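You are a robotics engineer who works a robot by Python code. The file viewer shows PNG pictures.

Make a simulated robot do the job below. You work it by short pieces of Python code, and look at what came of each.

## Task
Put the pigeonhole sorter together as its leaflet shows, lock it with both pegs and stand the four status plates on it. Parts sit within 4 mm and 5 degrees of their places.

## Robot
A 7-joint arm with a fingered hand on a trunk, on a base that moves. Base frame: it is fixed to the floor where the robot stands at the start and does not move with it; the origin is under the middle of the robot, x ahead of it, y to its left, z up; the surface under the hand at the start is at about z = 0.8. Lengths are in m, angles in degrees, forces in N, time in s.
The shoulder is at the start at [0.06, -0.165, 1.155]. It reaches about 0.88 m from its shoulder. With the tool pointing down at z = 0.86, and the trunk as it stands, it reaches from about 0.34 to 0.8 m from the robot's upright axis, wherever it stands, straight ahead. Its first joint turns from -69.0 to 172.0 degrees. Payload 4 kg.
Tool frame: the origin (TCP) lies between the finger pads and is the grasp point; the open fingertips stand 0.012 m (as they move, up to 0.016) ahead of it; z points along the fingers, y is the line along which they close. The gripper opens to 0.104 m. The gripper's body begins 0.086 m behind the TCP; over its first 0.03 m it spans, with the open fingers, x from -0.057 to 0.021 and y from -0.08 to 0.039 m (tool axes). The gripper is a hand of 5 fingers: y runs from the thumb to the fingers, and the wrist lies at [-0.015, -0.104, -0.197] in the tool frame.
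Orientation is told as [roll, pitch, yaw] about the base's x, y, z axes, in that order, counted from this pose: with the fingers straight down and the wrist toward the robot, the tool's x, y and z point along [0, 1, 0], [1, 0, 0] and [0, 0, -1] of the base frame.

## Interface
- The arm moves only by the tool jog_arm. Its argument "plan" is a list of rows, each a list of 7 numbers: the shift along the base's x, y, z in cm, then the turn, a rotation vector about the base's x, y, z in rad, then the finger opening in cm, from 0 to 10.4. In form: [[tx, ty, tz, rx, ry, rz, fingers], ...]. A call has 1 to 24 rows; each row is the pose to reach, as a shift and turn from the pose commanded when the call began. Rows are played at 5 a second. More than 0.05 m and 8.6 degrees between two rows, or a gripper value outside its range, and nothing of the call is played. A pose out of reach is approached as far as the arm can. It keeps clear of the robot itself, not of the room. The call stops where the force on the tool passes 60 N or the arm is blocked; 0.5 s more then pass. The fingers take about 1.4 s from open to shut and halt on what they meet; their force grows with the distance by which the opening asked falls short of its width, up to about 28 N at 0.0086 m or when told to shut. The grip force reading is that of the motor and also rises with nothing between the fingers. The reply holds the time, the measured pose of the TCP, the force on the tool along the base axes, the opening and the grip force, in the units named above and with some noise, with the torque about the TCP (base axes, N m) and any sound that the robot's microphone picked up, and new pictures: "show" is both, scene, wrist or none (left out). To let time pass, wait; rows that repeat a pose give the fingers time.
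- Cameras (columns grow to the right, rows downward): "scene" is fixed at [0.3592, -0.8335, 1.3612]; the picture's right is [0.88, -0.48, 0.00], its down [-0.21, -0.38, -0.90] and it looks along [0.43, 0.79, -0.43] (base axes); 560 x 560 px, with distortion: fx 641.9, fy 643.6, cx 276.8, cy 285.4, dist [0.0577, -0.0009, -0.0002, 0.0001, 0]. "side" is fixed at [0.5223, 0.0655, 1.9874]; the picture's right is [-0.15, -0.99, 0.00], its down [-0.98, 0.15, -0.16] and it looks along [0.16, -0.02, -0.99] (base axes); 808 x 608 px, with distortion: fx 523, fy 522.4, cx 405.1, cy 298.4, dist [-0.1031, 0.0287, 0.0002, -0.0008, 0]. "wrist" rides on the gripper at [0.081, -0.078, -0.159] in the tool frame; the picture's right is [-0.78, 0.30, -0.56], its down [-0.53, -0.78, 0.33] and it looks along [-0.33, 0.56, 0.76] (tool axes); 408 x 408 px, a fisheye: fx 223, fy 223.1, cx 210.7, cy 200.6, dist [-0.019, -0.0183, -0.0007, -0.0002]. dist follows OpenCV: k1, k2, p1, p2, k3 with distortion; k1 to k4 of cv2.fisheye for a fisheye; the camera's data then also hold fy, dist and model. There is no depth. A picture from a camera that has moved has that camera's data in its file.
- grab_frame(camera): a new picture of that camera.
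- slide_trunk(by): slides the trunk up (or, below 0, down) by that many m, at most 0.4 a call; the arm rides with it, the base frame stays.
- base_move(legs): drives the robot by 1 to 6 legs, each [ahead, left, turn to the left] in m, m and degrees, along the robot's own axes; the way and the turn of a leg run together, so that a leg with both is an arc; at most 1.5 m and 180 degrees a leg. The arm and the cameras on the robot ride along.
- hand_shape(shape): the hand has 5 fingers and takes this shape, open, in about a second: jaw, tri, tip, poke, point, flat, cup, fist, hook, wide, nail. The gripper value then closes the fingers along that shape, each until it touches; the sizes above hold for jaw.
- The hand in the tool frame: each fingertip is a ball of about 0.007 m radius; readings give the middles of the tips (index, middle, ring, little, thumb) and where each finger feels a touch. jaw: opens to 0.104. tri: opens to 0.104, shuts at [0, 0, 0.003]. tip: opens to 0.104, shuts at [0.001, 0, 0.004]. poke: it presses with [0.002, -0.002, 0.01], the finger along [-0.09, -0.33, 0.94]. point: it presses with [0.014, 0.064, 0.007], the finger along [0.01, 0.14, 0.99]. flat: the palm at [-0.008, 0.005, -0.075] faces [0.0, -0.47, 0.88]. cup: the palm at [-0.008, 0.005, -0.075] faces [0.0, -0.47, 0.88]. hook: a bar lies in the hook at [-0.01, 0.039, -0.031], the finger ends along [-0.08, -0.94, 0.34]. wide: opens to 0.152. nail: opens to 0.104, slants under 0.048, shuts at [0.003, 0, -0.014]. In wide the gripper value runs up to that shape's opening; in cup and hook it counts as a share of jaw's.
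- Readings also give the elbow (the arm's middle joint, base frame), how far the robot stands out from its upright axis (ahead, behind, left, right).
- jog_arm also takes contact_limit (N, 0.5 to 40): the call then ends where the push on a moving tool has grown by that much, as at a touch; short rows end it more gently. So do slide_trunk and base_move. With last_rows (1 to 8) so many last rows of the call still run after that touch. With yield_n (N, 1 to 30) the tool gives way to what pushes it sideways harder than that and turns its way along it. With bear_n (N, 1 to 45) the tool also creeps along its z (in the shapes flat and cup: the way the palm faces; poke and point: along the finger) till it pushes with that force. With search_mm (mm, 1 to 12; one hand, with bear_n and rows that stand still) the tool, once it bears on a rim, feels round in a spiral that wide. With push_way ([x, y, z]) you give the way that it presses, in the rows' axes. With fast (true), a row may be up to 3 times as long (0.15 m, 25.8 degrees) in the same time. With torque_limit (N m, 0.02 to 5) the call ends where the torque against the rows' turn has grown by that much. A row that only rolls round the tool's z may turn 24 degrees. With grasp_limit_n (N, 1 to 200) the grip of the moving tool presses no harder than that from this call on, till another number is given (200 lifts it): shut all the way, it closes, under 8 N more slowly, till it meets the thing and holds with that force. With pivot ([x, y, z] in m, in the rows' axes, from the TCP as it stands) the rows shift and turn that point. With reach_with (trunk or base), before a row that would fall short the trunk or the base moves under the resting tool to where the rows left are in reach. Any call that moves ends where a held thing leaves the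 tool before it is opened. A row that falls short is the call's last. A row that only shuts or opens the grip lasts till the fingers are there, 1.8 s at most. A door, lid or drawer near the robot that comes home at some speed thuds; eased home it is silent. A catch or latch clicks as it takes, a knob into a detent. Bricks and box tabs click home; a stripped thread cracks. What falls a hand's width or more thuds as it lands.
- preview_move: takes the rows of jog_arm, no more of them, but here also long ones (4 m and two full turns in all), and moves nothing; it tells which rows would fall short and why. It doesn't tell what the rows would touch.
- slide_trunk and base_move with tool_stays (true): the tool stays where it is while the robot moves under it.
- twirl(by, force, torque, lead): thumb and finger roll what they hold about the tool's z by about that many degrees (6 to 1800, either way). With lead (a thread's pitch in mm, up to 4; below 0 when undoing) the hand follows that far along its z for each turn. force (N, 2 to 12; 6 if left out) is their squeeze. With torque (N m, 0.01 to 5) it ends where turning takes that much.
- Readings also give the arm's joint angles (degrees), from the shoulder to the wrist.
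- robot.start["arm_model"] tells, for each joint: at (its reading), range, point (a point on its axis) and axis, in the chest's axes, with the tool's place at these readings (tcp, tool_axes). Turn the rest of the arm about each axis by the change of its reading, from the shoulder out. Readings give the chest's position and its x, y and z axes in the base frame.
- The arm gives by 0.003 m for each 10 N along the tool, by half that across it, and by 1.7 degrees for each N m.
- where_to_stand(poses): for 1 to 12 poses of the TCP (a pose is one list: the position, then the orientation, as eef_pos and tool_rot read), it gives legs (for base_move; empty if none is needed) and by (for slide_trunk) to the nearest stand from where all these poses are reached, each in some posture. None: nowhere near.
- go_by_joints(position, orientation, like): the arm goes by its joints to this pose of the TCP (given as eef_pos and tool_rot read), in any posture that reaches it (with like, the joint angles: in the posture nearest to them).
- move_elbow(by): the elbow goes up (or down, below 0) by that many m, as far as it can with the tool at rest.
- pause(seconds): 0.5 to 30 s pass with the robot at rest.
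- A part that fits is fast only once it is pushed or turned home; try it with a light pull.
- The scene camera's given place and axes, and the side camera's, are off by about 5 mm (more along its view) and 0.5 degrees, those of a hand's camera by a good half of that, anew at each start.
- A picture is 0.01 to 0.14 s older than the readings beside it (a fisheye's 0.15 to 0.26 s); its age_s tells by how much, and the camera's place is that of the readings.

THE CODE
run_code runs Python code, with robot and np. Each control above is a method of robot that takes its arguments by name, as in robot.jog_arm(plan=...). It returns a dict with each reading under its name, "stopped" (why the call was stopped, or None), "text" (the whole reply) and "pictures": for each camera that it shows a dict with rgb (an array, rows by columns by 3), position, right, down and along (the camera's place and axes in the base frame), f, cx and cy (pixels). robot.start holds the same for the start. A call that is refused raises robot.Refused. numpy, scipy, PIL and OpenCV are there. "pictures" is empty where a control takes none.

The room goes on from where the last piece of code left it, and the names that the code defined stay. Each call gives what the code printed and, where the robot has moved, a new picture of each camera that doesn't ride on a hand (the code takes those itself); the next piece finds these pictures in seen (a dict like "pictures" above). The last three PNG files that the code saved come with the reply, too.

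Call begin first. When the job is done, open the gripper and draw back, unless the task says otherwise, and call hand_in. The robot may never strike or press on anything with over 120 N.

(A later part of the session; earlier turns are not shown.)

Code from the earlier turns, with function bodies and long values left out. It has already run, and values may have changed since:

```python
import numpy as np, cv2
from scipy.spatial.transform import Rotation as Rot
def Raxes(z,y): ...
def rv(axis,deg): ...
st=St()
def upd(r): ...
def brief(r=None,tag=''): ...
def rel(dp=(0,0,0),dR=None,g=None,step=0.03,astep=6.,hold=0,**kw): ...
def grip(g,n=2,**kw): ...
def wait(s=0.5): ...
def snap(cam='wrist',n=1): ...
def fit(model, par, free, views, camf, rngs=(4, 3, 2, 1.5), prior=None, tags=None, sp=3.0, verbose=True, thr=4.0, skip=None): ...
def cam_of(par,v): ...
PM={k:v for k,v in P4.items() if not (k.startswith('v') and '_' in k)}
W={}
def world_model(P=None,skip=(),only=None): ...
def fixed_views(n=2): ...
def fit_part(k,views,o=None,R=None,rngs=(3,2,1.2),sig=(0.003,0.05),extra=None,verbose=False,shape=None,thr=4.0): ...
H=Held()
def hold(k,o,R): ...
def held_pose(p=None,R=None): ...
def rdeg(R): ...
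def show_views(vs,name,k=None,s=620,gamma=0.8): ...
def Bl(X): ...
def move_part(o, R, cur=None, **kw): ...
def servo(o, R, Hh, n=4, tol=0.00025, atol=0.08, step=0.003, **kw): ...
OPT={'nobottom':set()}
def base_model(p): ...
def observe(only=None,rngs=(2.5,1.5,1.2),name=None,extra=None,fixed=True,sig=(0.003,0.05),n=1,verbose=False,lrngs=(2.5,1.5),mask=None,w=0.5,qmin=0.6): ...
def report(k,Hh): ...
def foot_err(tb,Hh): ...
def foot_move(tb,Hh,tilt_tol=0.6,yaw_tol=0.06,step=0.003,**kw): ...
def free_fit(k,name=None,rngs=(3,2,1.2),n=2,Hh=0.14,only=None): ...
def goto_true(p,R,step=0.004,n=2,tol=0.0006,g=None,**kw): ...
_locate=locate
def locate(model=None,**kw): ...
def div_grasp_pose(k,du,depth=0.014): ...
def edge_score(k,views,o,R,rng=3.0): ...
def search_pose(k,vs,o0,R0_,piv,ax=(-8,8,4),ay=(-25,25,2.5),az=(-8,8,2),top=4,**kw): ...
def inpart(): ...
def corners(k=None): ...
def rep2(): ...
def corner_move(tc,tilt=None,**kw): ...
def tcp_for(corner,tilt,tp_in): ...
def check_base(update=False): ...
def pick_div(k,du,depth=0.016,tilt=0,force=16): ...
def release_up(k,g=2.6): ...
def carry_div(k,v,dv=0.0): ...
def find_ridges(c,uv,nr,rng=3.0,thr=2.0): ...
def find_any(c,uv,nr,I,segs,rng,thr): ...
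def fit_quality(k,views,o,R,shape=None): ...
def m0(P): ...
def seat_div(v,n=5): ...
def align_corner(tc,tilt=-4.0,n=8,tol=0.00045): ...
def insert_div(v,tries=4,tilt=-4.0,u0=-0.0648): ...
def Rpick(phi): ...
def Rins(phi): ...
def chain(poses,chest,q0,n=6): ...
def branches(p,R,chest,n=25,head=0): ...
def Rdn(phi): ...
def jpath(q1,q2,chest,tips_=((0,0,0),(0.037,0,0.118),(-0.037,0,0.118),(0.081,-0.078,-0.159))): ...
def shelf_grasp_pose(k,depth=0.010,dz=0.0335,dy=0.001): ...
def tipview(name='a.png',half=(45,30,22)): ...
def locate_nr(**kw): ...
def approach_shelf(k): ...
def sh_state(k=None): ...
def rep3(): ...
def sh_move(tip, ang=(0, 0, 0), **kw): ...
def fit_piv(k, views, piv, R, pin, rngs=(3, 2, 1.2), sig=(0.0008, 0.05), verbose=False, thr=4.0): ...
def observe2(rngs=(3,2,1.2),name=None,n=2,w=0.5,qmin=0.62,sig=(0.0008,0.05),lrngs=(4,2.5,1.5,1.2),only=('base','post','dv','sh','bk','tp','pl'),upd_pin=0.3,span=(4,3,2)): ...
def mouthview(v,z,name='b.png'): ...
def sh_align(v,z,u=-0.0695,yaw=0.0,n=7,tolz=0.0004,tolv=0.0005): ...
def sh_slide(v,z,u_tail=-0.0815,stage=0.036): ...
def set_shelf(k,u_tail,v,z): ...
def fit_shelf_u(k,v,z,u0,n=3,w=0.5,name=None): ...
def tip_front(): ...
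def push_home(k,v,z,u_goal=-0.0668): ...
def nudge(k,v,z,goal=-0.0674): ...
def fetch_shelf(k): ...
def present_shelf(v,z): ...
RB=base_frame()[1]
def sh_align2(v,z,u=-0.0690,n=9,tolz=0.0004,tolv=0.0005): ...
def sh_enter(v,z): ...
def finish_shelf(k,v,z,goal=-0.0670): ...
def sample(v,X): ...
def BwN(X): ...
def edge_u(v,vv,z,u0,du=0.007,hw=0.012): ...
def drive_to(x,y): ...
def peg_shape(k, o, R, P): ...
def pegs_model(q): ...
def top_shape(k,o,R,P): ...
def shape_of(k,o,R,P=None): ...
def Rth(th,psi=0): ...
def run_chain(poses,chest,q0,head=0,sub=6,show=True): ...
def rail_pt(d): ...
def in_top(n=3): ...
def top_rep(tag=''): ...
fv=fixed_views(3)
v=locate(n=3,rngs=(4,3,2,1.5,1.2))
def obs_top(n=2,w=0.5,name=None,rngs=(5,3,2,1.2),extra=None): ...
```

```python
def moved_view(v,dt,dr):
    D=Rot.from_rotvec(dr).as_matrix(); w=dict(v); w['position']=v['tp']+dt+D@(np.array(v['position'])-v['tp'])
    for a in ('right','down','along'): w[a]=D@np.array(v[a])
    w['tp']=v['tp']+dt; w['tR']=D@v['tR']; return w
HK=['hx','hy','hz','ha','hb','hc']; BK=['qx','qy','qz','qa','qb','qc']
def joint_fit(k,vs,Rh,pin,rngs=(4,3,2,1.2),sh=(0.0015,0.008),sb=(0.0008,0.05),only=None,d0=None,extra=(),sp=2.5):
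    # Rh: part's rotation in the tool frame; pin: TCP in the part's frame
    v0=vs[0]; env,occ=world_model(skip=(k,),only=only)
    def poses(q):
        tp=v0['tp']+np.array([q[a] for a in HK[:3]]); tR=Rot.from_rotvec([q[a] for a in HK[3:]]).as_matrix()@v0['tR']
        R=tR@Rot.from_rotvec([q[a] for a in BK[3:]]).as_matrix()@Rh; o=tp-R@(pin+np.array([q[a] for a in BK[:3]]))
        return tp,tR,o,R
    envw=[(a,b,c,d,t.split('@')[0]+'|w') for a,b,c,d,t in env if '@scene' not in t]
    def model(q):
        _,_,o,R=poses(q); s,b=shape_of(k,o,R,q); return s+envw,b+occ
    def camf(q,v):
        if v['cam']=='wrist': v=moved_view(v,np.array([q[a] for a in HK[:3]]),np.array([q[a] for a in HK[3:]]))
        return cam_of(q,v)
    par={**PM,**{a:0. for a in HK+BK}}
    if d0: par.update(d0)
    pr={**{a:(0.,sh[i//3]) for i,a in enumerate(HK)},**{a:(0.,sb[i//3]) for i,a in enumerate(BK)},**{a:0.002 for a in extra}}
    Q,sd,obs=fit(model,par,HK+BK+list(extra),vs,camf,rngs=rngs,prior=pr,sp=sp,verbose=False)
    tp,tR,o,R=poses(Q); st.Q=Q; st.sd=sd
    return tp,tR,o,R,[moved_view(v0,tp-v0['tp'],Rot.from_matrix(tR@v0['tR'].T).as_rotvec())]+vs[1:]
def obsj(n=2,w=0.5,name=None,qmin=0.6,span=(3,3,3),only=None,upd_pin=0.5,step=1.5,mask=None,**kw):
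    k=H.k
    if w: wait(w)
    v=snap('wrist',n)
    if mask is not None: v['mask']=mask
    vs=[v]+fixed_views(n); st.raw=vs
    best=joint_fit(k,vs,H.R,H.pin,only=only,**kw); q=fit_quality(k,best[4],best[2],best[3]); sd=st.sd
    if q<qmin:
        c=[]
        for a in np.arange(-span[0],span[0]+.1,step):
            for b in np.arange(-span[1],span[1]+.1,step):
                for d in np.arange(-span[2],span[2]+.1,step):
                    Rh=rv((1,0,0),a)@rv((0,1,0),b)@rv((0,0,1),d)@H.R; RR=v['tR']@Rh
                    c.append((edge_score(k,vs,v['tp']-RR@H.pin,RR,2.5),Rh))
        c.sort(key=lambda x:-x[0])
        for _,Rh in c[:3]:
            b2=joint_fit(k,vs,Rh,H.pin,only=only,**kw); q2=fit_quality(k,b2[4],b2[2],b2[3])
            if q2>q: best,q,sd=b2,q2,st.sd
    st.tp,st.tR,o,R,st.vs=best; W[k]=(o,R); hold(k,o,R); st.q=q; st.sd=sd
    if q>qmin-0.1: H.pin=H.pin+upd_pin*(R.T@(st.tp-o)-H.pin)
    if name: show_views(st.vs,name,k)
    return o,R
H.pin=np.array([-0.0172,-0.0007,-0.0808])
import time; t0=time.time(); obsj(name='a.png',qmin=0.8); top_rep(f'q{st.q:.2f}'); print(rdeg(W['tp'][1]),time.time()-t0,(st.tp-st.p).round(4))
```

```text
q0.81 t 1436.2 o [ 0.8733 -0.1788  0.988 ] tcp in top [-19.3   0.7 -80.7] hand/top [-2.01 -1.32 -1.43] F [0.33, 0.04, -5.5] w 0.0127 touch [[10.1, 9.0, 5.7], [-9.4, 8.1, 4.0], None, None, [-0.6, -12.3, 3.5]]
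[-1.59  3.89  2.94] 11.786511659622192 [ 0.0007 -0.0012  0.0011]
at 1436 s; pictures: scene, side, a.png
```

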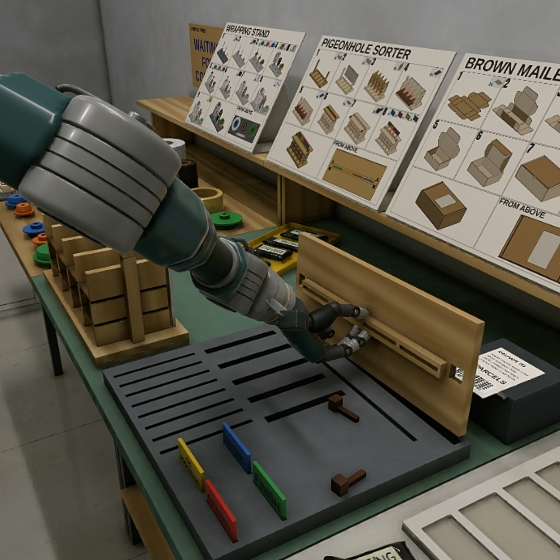

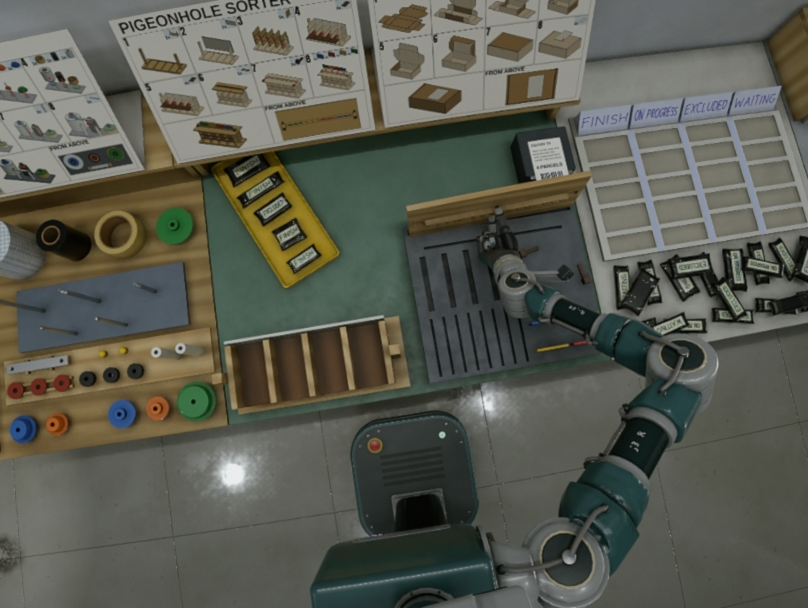

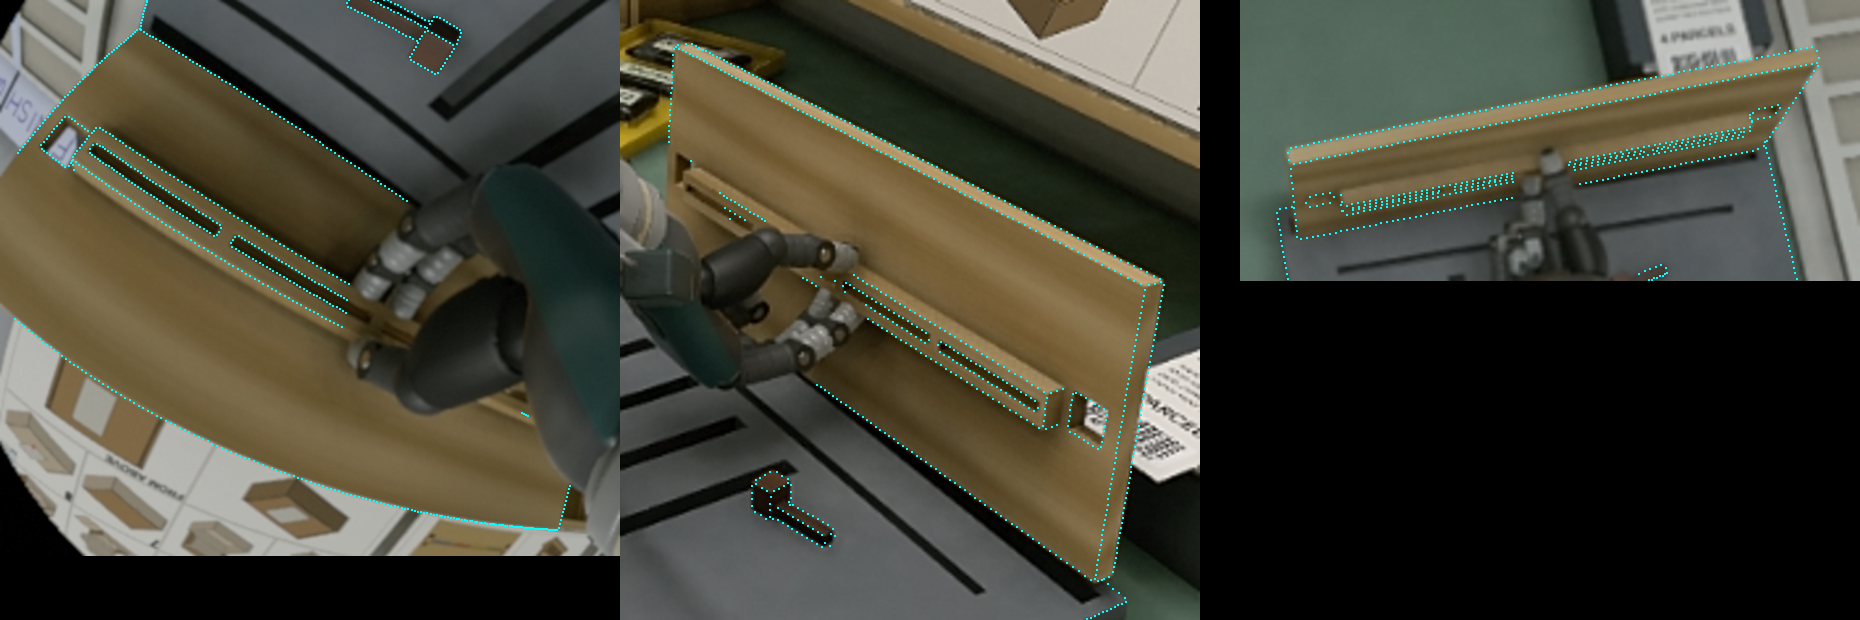

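```python
print(W['rk'][0],PM['rLx'],PM['rLy'],rdeg(W['rk'][1]))
def top_pose(th,xe,yc,ze):
    # board pitched by th; its lowest edge at height ze; near-bottom edge at x=xe (at y=yc)
    R=RB@rv((0,1,0),th); corner=np.array([PM['tT']/2,0,-PM['tW']])
    return np.array([xe,yc,ze])-R@corner,R
def tool_for(o,R): tR=R@H.R.T; return o-tR@H.t,tR
for cz in (1.25,1.29,1.335):
    poses=[(st.p,st.R)]+[tool_for(*top_pose(*a)) for a in [(3,0.86,-0.02,0.84),(3,0.76,-0.02,0.83),(30,0.73,-0.02,0.83),(60,0.70,-0.02,0.83),(90,0.69,-0.02,0.83)]]
    print(cz); run_chain(poses,(0.2136,0.082,cz),st.r['joint angles'])
print([p.round(3) for p,_ in poses])
obsj(w=2); top_rep(f'q{st.q:.2f}')
```

```text
[ 0.6983 -0.1848  0.8241] 0.3610114631761468 0.4045274018493297 [0.  0.  1.2]
1.25
    [  53.   59.  -82.  100.   14.  -41. -106.] 0.0 44 elbow [ 0.43 -0.36  1.14]
    [ 51.  40. -80. 103.   7. -64. -99.] 0.0 41 elbow [ 0.49 -0.28  1.08]
    [ 39.  45. -78. 120.  -4. -73. -96.] 0.0 24 elbow [ 0.44 -0.31  1.06]
    [  63.   44.  -86.  114.   42.  -77. -104.] 0.0 30 elbow [ 0.5  -0.3   1.13]
    [  76.   34.  -93.   90.   82.  -82. -122.] 0.0 33 elbow [ 0.55 -0.26  1.18]
    [  73.   13.  -93.   42.  101. -104. -149.] 0.0 11 elbow [ 0.59 -0.14  1.15]
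1.29
    [  49.   56.  -82.   94.    8.  -38. -102.] 0.0 50 elbow [ 0.43 -0.35  1.16]
    [ 47.  38. -79.  98.   2. -60. -98.] 0.0 46 elbow [ 0.48 -0.27  1.1 ]
    [ 34.  43. -77. 114.  -9. -68. -95.] 0.0 30 elbow [ 0.42 -0.3   1.08]
    [  56.   42.  -85.  111.   37.  -74. -105.] 0.0 33 elbow [ 0.49 -0.29  1.15]
    [  71.   33.  -92.   87.   78.  -80. -124.] 0.0 35 elbow [ 0.55 -0.25  1.19]
    [  69.    9.  -91.   33.   96. -102. -154.] 0.0 13 elbow [ 0.59 -0.11  1.17]
1.335
    [ 44.  52. -81.  87.   2. -34. -98.] 0.0 57 elbow [ 0.43 -0.34  1.18]
    [ 42.  35. -78.  92.  -4. -55. -96.] 0.0 52 elbow [ 0.47 -0.26  1.12]
    [ 29.  40. -76. 107. -15. -63. -93.] 0.0 37 elbow [ 0.41 -0.29  1.1 ]
    [  50.   40.  -83.  105.   32.  -70. -106.] 0.0 39 elbow [ 0.48 -0.28  1.16]
    [  65.   31.  -91.   82.   74.  -77. -126.] 0.0 38 elbow [ 0.54 -0.24  1.21]
    [  64.   -3.  -85.    8.   87. -100. -168.] 0.0002 4 elbow [ 0.58 -0.04  1.19]
[array([ 0.848, -0.18 ,  0.908]), array([ 0.839, -0.02 ,  0.919]), array([ 0.739, -0.02 ,  0.909]), array([ 0.747, -0.019,  0.91 ]), array([ 0.754, -0.018,  0.891]), array([ 0.767, -0.018,  0.855])]
q0.81 t 1438.2 o [ 0.8741 -0.1793  0.988 ] tcp in top [-19.4   0.9 -80.7] hand/top [-2.27 -1.49 -1.34] F [-0.02, -0.1, -5.04] w 0.0116 touch [[8.1, 9.2, 6.1], [-9.4, 8.6, 3.5], None, None, [-0.3, -12.4, 2.9]]
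at 1438 s; pictures: scene, side
```

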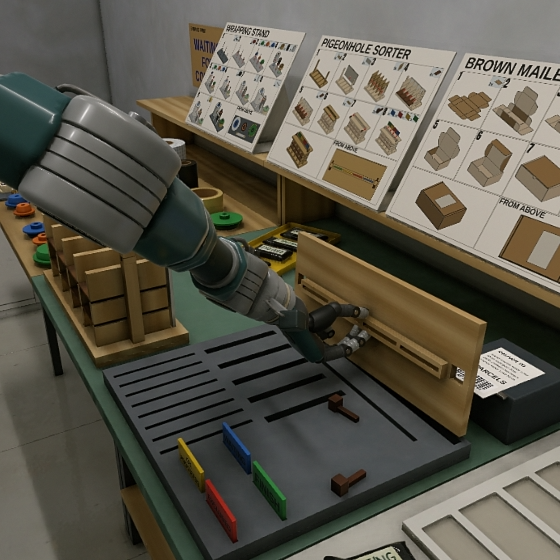

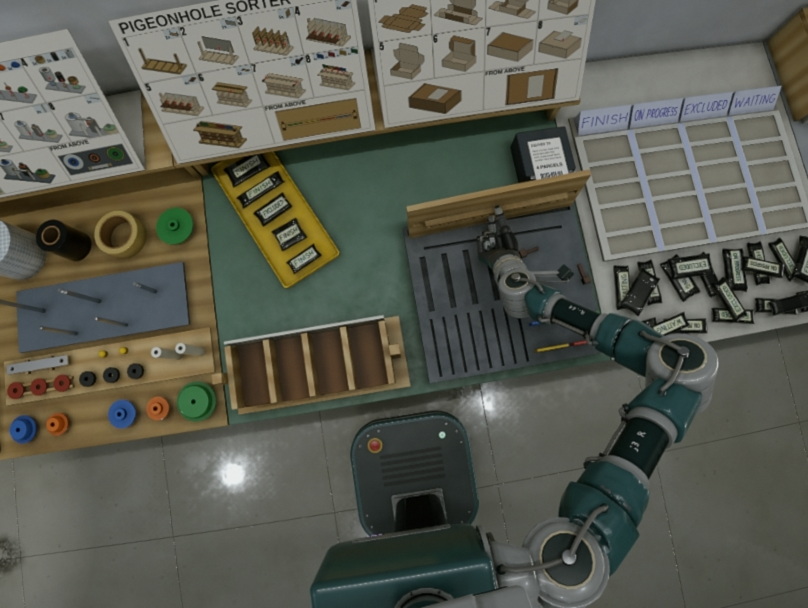

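```python
move_part(*top_pose(4,0.866,-0.18,0.838),step=0.003,astep=1)
r=upd(robot.slide_trunk(by=-0.065,tool_stays=True)); brief(r); print(st.r['chest position'])
W['tp']=held_pose()
move_part(*top_pose(4,0.855,-0.022,0.836),step=0.008)
move_part(*top_pose(10,0.76,-0.022,0.834),step=0.008,astep=1)
obsj(name='a.png'); top_rep(f'q{st.q:.2f}'); print(rdeg(RB.T@W['tp'][1]),st.r['joint angles'])
def low_edge():
    o,R=W['tp']; return np.array([o+R@np.array([PM['tT']/2,s*PM['tL']/2,-PM['tW']]) for s in (-1,1)]).round(4)
print(low_edge())
```

```text
p [0.8465, -0.1779, 0.9154] rot [-26.3, 87.9, 153.1] F [-0.5, -0.9, -5.2] M [0.0, 0.08, -0.03] w 0.0122 gf 17.9 | touch: [[0.0077, 0.0085, 0.0065], [-0.009, 0.0075, 0.0045], -, -, [0.0001, -0.0119, 0.0037]]
[0.2142, 0.0806, 1.272]
q0.80 t 1449.2 o [ 0.7816 -0.0226  0.993 ] tcp in top [-18.7  -0.  -80.8] hand/top [-2.6  -1.25 -0.22] F [0.11, -0.44, -5.29] w 0.0125 touch [[9.8, 8.9, 5.3], [-9.3, 9.4, 4.0], None, None, [0.1, -12.4, 2.7]]
[ 1.15 10.13 -0.4 ] [65.6, 43.5, -105.2, 117.8, 9.6, -71.8, -80.6]
[[ 0.7623 -0.2119  0.8327]
 [ 0.7574  0.1722  0.8402]]
at 1449 s; pictures: scene, side, a.png
```

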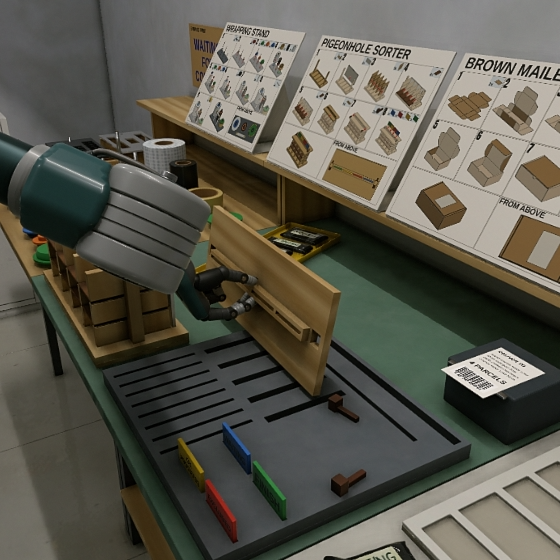

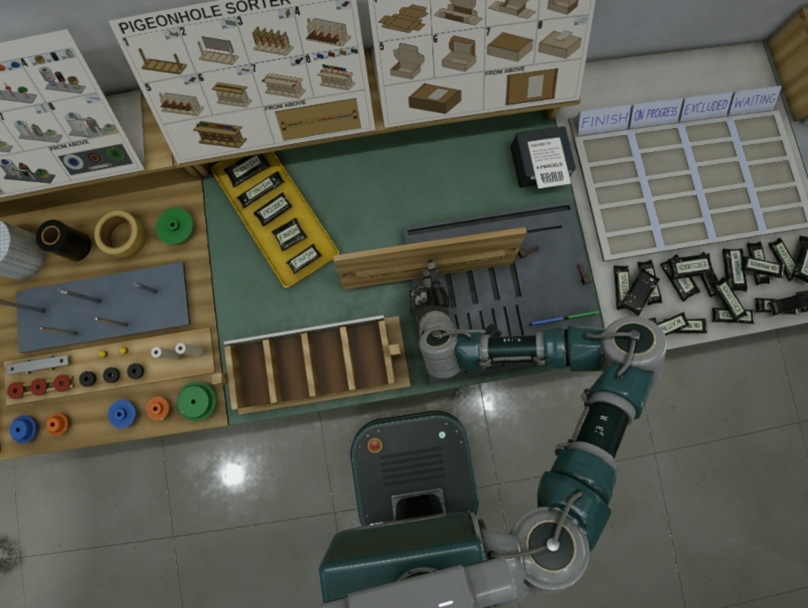

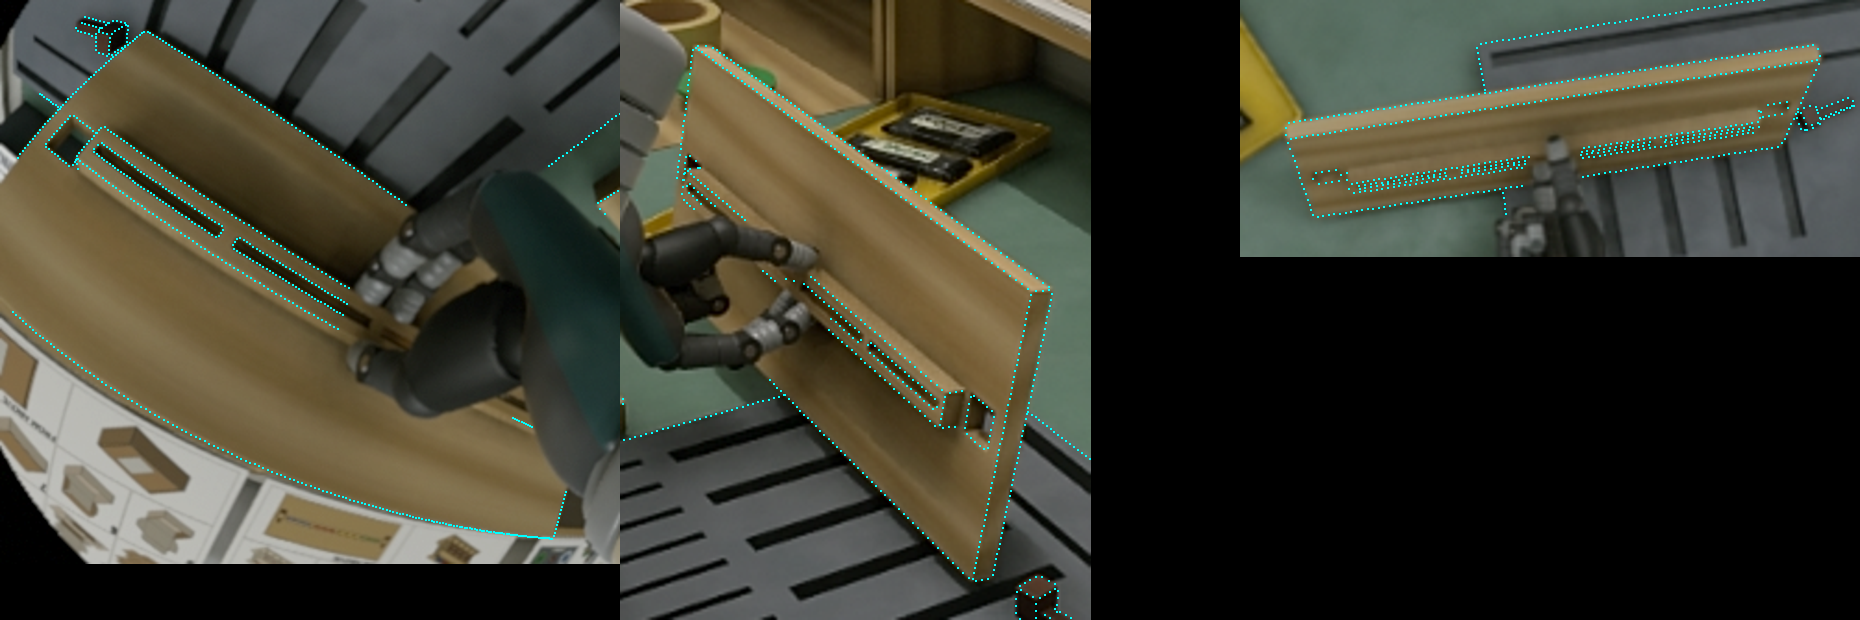

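```python
def pitch_to(th): 
    xe=np.interp(th,[10,30,50,70,90],[0.76,0.735,0.71,0.695,0.69]); return move_part(*top_pose(th,xe,-0.022,0.8285),step=0.004,astep=1.5)
for th in (20,30,40,50):
    pitch_to(th); 
    if th in (30,50):
        obsj(name='a.png'); top_rep(f'q{st.q:.2f}'); print(rdeg(top_pose(th,0,0,0)[1].T@W['tp'][1]),st.r['joint angles'],low_edge()[:,2])
        if W['tp'][1][:,0]@(st.tp-W['tp'][0])<-0.021 or st.q<0.5: break
```

```text
q0.85 t 1454.4 o [ 0.8096 -0.0183  0.9661] tcp in top [-18.2   0.3 -81.7] hand/top [-3.02 -0.62 -2.48] F [0.01, -0.21, -5.1] w 0.0127 touch [[9.5, 7.9, 5.0], [-9.1, 9.8, 4.4], None, None, [0.5, -12.0, 2.3]]
[-1.87  0.59 -0.44] [73.0, 42.2, -102.3, 112.4, 41.7, -69.0, -96.3] [0.8332 0.8209]
q0.95 t 1458.6 o [ 0.828  -0.0205  0.9329] tcp in top [-18.4   1.1 -82. ] hand/top [-4.05  0.29 -2.25] F [0.26, 0.24, -5.39] w 0.0116 touch [[9.3, 7.3, 4.8], [-7.7, 8.3, 4.2], None, None, [1.2, -12.0, 3.2]]
[ 0.17  1.06 -0.95] [77.2, 38.6, -99.7, 100.6, 70.9, -71.7, -112.2] [0.8309 0.8268]
at 1459 s; pictures: scene, side, a.png
```

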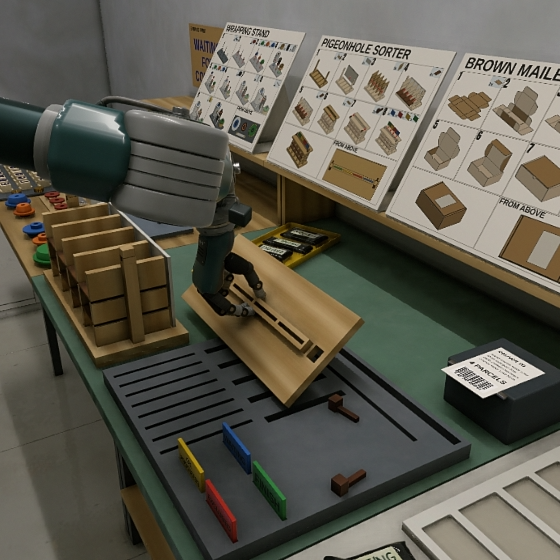

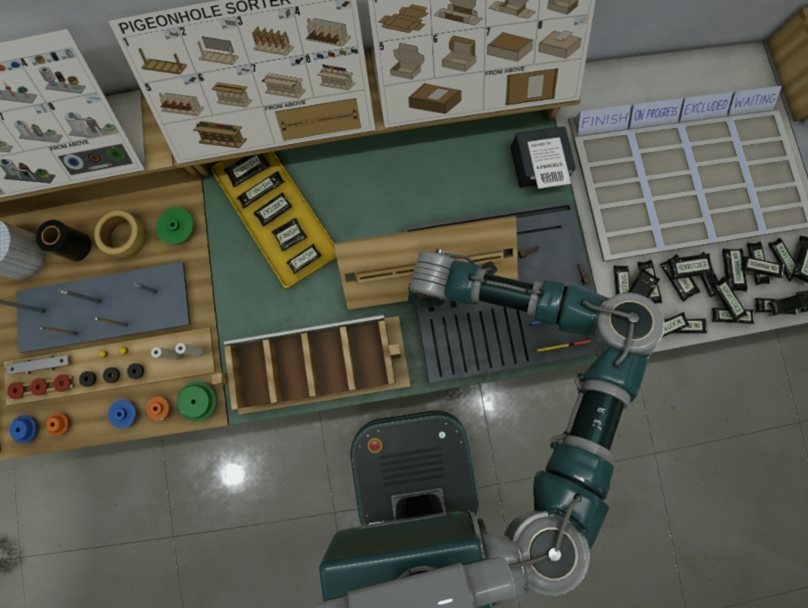

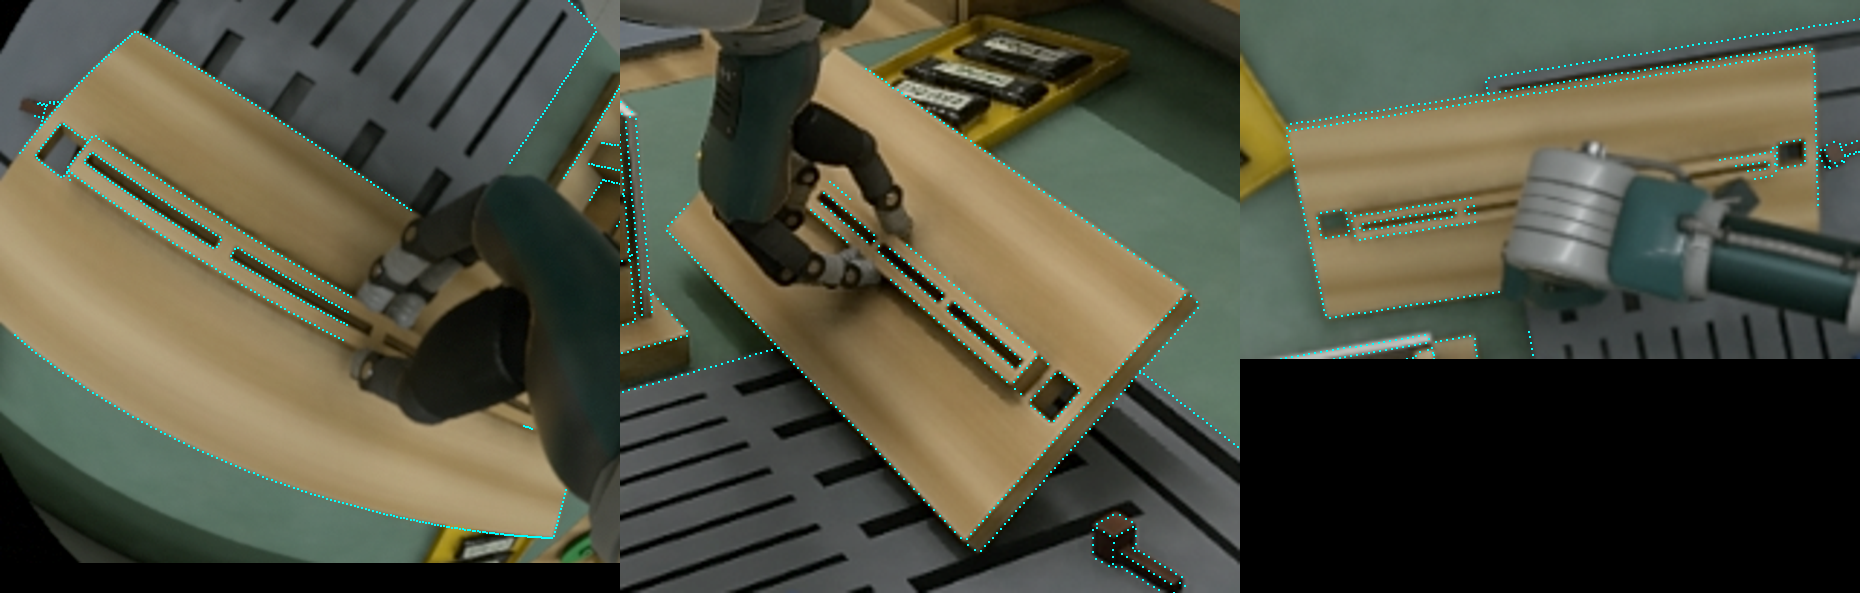

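```python
for th in (60,70,80,90):
    pitch_to(th); 
    if th in (70,90):
        obsj(name='a.png'); top_rep(f'q{st.q:.2f}'); print(rdeg(top_pose(th,0,0,0)[1].T@W['tp'][1]),st.r['joint angles'],low_edge()[:,2])
        if W['tp'][1][:,0]@(st.tp-W['tp'][0])<-0.021 or st.q<0.5: break
```

```text
q0.92 t 1462.5 o [ 0.8398 -0.0204  0.8889] tcp in top [-19.    1.5 -81.7] hand/top [-3.63  0.63 -1.87] F [-0.02, 0.07, -5.02] w 0.0115 touch [[9.9, 7.8, 3.0], [-7.7, 8.6, 4.5], None, None, [0.6, -12.1, 3.2]]
[ 0.27 -0.46 -0.48] [75.8, 31.1, -96.5, 81.0, 90.6, -82.0, -129.5] [0.8291 0.8267]
q0.94 t 1467.4 o [ 0.8487 -0.0204  0.838 ] tcp in top [-19.4   0.9 -80.6] hand/top [-1.19  0.41 -0.47] F [0.17, 0.2, -5.08] w 0.0123 touch [[9.2, 7.5, 4.6], [-9.0, 8.0, 3.9], None, None, [0.2, -11.5, 2.9]]
[ 1.25 -2.64  0.08] [72.2, 15.6, -95.4, 46.0, 102.2, -98.9, -148.9] [0.8242 0.825 ]
at 1467 s; pictures: scene, side, a.png
```

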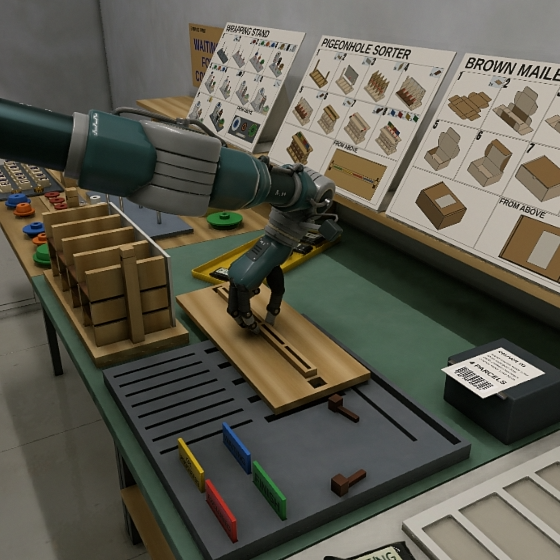

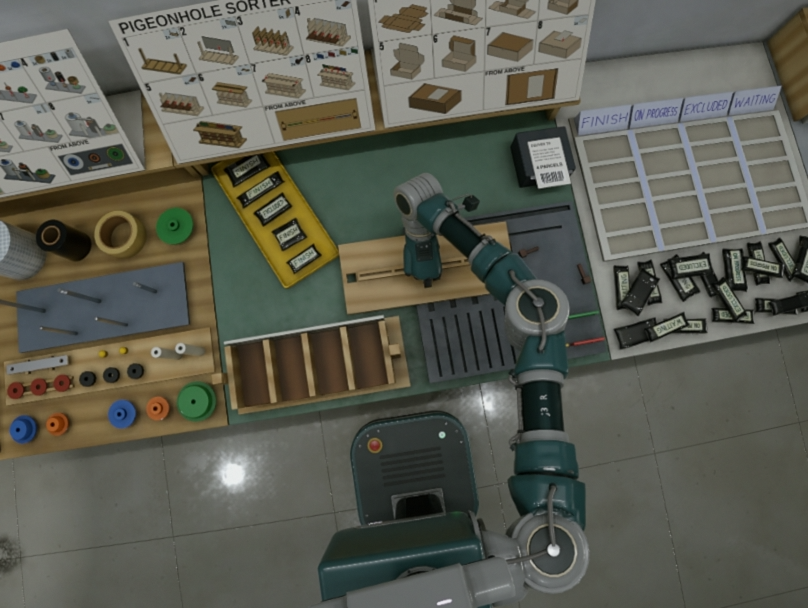

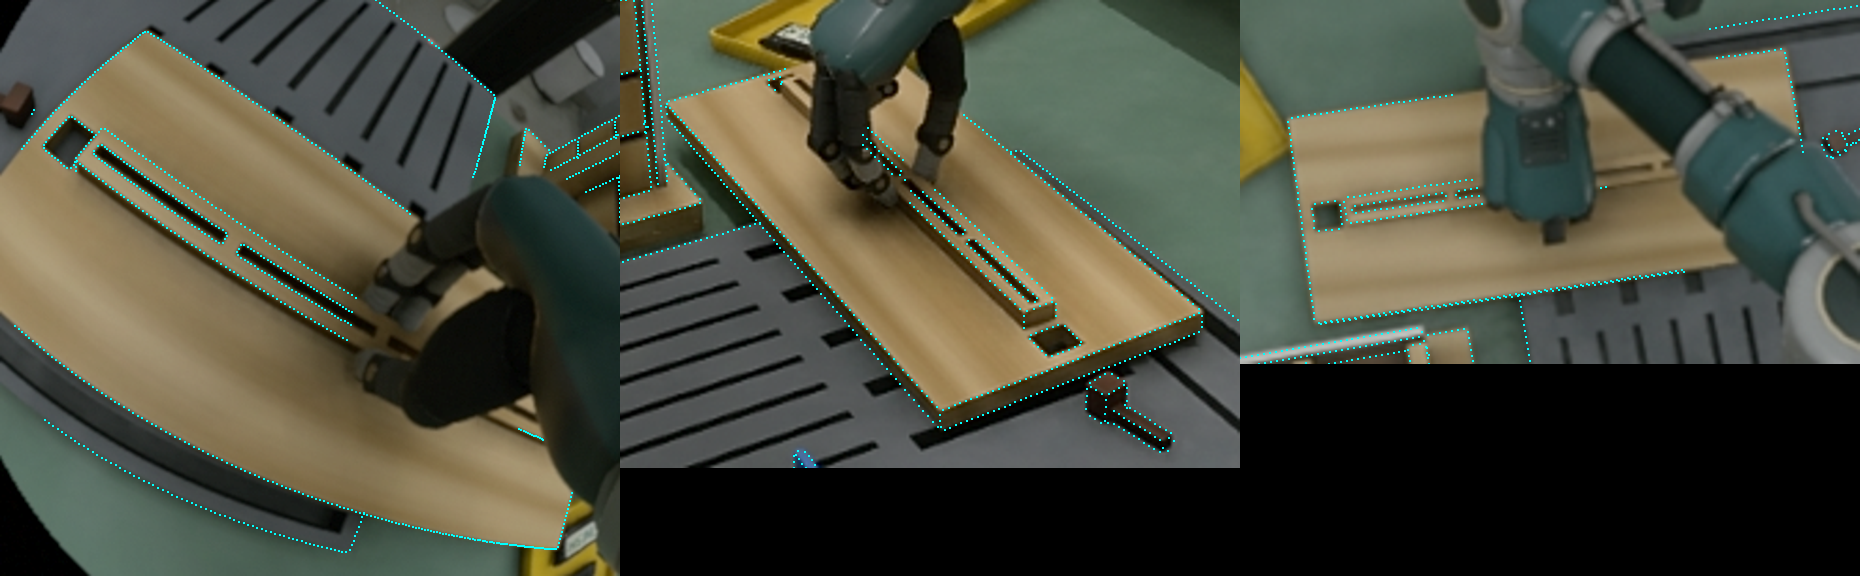

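```python
def top_corners():
    o,R=W['tp']; return np.array([[(o+R@np.array([PM['tT']/2,s*PM['tL']/2,z]))[2] for s in (-1,1)] for z in (-PM['tW'],0)])
pitch_to(90); obsj(); top_rep(f'q{st.q:.2f}'); print(((top_corners()-0.8243)*1000).round(1))
for i in range(2):
    obsj(w=5,n=3); top_rep(f'q{st.q:.2f}'); print(((top_corners()-0.8243)*1000).round(1))
ex=['thw','thw2','thv','thz','trz','tW','tL','trw','trh','tsw','tsl','tsp','tT']
joint_fit('tp',st.raw,H.R,H.pin,extra=ex,rngs=(2,1.2,1),sp=1.5); print({k:(round(st.Q[k]*1000,2),round(st.sd[k]*1000,2)) for k in ex})
```

```text
q0.93 t 1468.8 o [ 0.8486 -0.0168  0.8351] tcp in top [-19.2   0.6 -81. ] hand/top [-0.75 -0.51 -0.77] F [0.12, 0.2, -5.28] w 0.0123 touch [[9.2, 8.1, 4.9], [-9.2, 7.7, 3.9], None, None, [-0.7, -11.9, 3.2]]
[[1.  6.1]
 [2.  7.2]]
q0.90 t 1473.8 o [ 0.8491 -0.0254  0.8348] tcp in top [-19.    1.4 -81.9] hand/top [-0.98 -0.67  4.38] F [-0.07, -0.03, -5.17] w 0.0118 touch [[9.2, 8.2, 4.6], [-8.8, 6.9, 3.4], None, None, [1.6, -13.8, 3.0]]
[[0.1 8. ]
 [0.4 8.4]]
q0.69 t 1478.8 o [ 0.8492 -0.0161  0.8366] tcp in top [-19.1   0.8 -81. ] hand/top [ 0.59  0.23 -1.49] F [0.05, 0.01, -5.15] w 0.0118 touch [[9.1, 7.0, 5.7], [-10.4, 7.3, 4.2], None, None, [-0.3, -12.9, 3.1]]
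[[1.1 3. ]
 [5.2 7.1]]
{'thw': (np.float64(21.09), np.float64(0.43)), 'thw2': (np.float64(20.57), np.float64(0.64)), 'thv': (np.float64(172.58), np.float64(0.37)), 'thz': (np.float64(79.27), np.float64(0.27)), 'trz': (np.float64(79.35), np.float64(0.16)), 'tW': (np.float64(158.66), np.float64(0.18)), 'tL': (np.float64(384.66), np.float64(0.37)), 'trw': (np.float64(20.1), np.float64(0.17)), 'trh': (np.float64(11.9), np.float64(0.2)), 'tsw': (np.float64(5.39), np.float64(0.13)), 'tsl': (np.float64(70.81), np.float64(0.89)), 'tsp': (np.float64(77.98), np.float64(0.43)), 'tT': (np.float64(11.6), np.float64(0.28))}
at 1479 s; pictures: scene, side
```

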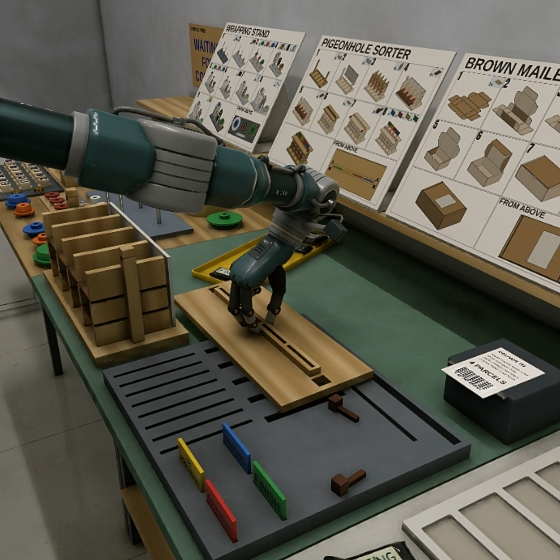

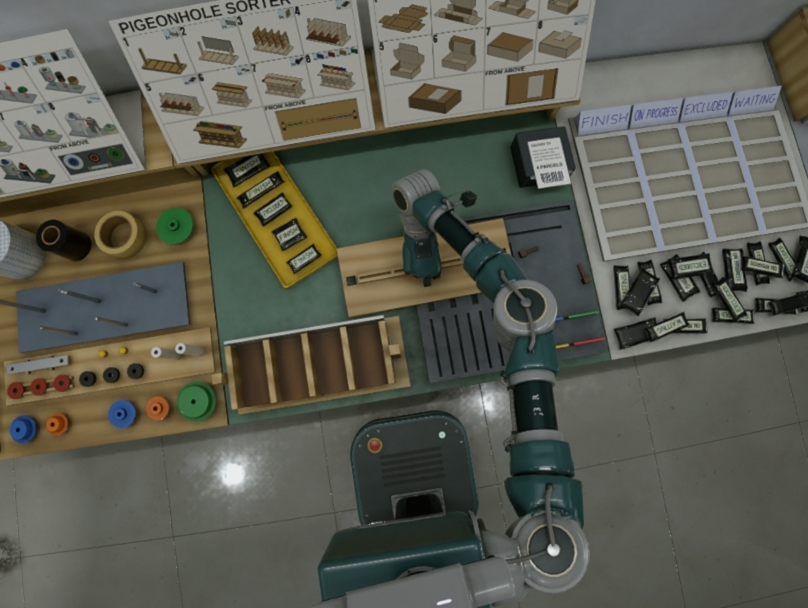

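```python
PM.update(dict(tW=0.1586,trz=0.0793,thz=0.0793,tL=0.3846,trw=0.020,trh=0.012,tT=0.012,tsw=0.0056,thv=0.1725))
def wrist_rel(v,k=None,rngs=(5,3,1.5)):
    # the held part relative to the hand, from one wrist picture
    k=k or H.k; best=None
    def one(Rh):
        def model(q):
            R=v['tR']@Rot.from_rotvec([q[a] for a in BK[3:]]).as_matrix()@Rh; o=v['tp']-R@(H.pin+np.array([q[a] for a in BK[:3]])); return shape_of(k,o,R,q)
        Q,sd,_=fit(model,{**PM,**{a:0. for a in BK}},BK,[v],cam_of,rngs=rngs,prior={a:(0.,(0.001,0.06)[i//3]) for i,a in enumerate(BK)},sp=4,verbose=False)
        Rn=Rot.from_rotvec([Q[a] for a in BK[3:]]).as_matrix()@Rh; pin=H.pin+np.array([Q[a] for a in BK[:3]]); R=v['tR']@Rn
        return fit_quality(k,[v],v['tp']-R@pin,R),Rn,pin
    best=one(H.R)
    for a in (3,-3,6,-6):
        if best[0]>0.8: break
        b=one(rv((0,0,1),a)@H.R)
        if b[0]>best[0]: best=b
    return best
def series(n,dt=0.5):
    out=[]
    for i in range(n):
        wait(dt); q,Rn,pin=wrist_rel(snap('wrist',1)); 
        if q>0.7: H.R=Rn; H.t=-Rn@H.pin
        out.append(np.r_[st.r['t'],rdeg(Raxes(Rn[:,0],-Rn[:,2])),pin[0]*1000,q,st.r['grip_force'],st.r['mean force'][2]])
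    print(np.array(out).round(2))
np.set_printoptions(suppress=True,linewidth=200)
series(8)
grip(0.0,n=2,grasp_limit_n=14); series(12)
```

```text
[[1479.3     0.18    0.12   -1.73  -19.22    0.97   18.2    -5.15]
 [1479.8     0.18    0.12   -1.73  -19.24    0.98   17.9    -5.06]
 [1480.3     0.16    0.11   -1.73  -19.24    0.97   17.7    -5.47]
 [1480.8     0.12    0.12   -1.61  -19.24    0.98   18.1    -5.19]
 [1481.3     0.12    0.16   -1.62  -19.27    0.97   18.1    -5.21]
 [1481.8     0.13    0.16   -1.62  -19.27    0.97   18.3    -5.19]
 [1482.3     0.13    0.14   -1.62  -19.25    0.97   18.     -5.19]
 [1482.8     0.13    0.14   -1.62  -19.24    0.97   17.7    -5.37]]
[[1484.2    -0.81    1.99   -3.44  -19.19    0.96   13.9    -5.02]
 [1484.7    -1.4     0.95   -2.62  -19.31    0.98   14.7    -5.15]
 [1485.2    -1.41    1.02   -2.66  -19.36    0.97   14.5    -5.35]
 [1485.7    -0.77    0.62   -2.41  -19.39    0.97   14.3    -4.89]
 [1486.2    -0.76    0.81   -2.42  -19.4     0.97   14.3    -5.35]
 [1486.7    -0.74    0.96   -2.44  -19.42    0.97   14.3    -5.3 ]
 [1487.2    -0.74    0.97   -2.43  -19.41    0.97   14.1    -4.93]
 [1487.7    -0.73    1.01   -2.44  -19.44    0.98   14.1    -5.12]
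 [1488.2    -0.74    0.97   -2.44  -19.42    0.98   14.4    -5.68]
 [1488.8    -0.73    0.92   -2.43  -19.4     0.97   14.6    -4.92]
 [1489.3    -0.72    0.95   -2.43  -19.44    0.97   13.9    -5.25]
 [1489.8    -0.74    0.85   -2.38  -19.41    0.97   13.7    -5.32]]
at 1490 s; pictures: scene, side
```

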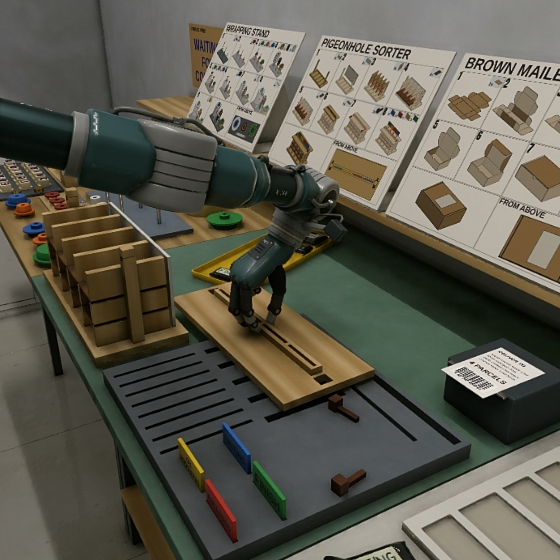

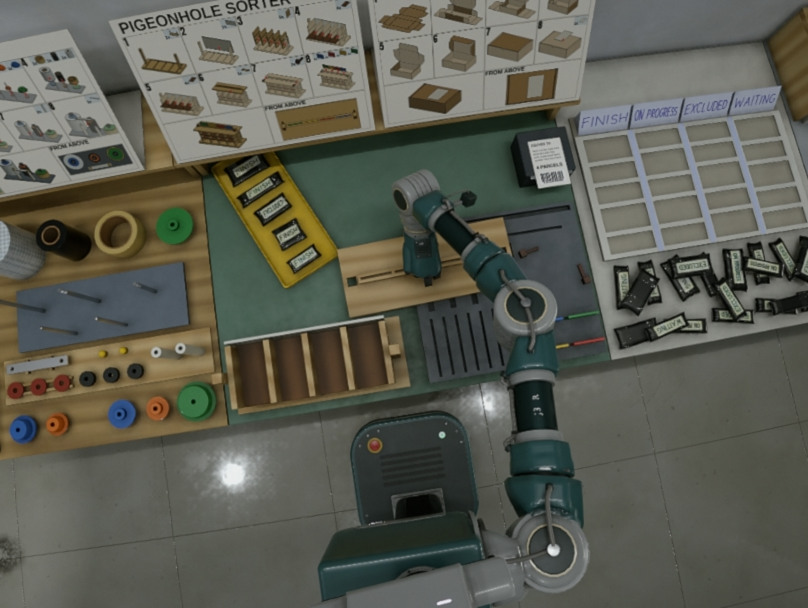

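```python
obsj(); top_rep(f'q{st.q:.2f}'); print(((top_corners()-0.8243)*1000).round(1))
move_part(*top_pose(90,0.69,-0.024,0.827),step=0.002,astep=0.5); obsj(); top_rep(f'q{st.q:.2f}'); print(((top_corners()-0.8243)*1000).round(1))
for i in range(8):
    rel((0,0,-0.0012),step=0.0006); wait(0.5); f=st.r['mean force']; print(st.p[2].round(4),f)
    if f[2]>-0.8: break
obsj(); top_rep(f'q{st.q:.2f}'); print(((top_corners()-0.8243)*1000).round(1))
```

```text
q0.93 t 1490.3 o [ 0.85   -0.0213  0.8349] tcp in top [-19.5   1.6 -82. ] hand/top [-0.41 -0.37  2.14] F [0.18, -0.32, -4.97] w 0.013 touch [[8.8, 7.2, 4.3], [-8.2, 7.6, 3.0], None, None, [1.8, -12.2, 3.4]]
[[1.1 5. ]
 [2.6 6.5]]
q0.92 t 1492.1 o [ 0.848  -0.0178  0.8331] tcp in top [-19.9   1.8 -81.9] hand/top [-0.2  -0.21  0.2 ] F [0.04, 0.3, -4.97] w 0.013 touch [[9.0, 7.6, 4.5], [-8.9, 7.5, 4.0], None, None, [0.9, -12.7, 3.1]]
[[1.9 1.8]
 [2.9 2.7]]
0.8521 [0.32, 0.13, -5.03]
0.8496 [0.16, -0.38, -4.38]
0.8492 [0.46, -0.07, -1.99]
0.8491 [0.54, -0.54, -0.58]
q0.92 t 1497.0 o [ 0.8483 -0.0162  0.8305] tcp in top [-19.    1.4 -81.6] hand/top [-0.59 -0.18 -1.1 ] F [0.73, -0.18, -0.58] w 0.0127 touch [[9.8, 7.1, 3.8], [-8.2, 6.8, 3.8], None, None, [-0.1, -13.0, 3.0]]
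[[0.3 0.4]
 [0.2 0.2]]
at 1497 s; pictures: scene, side
```

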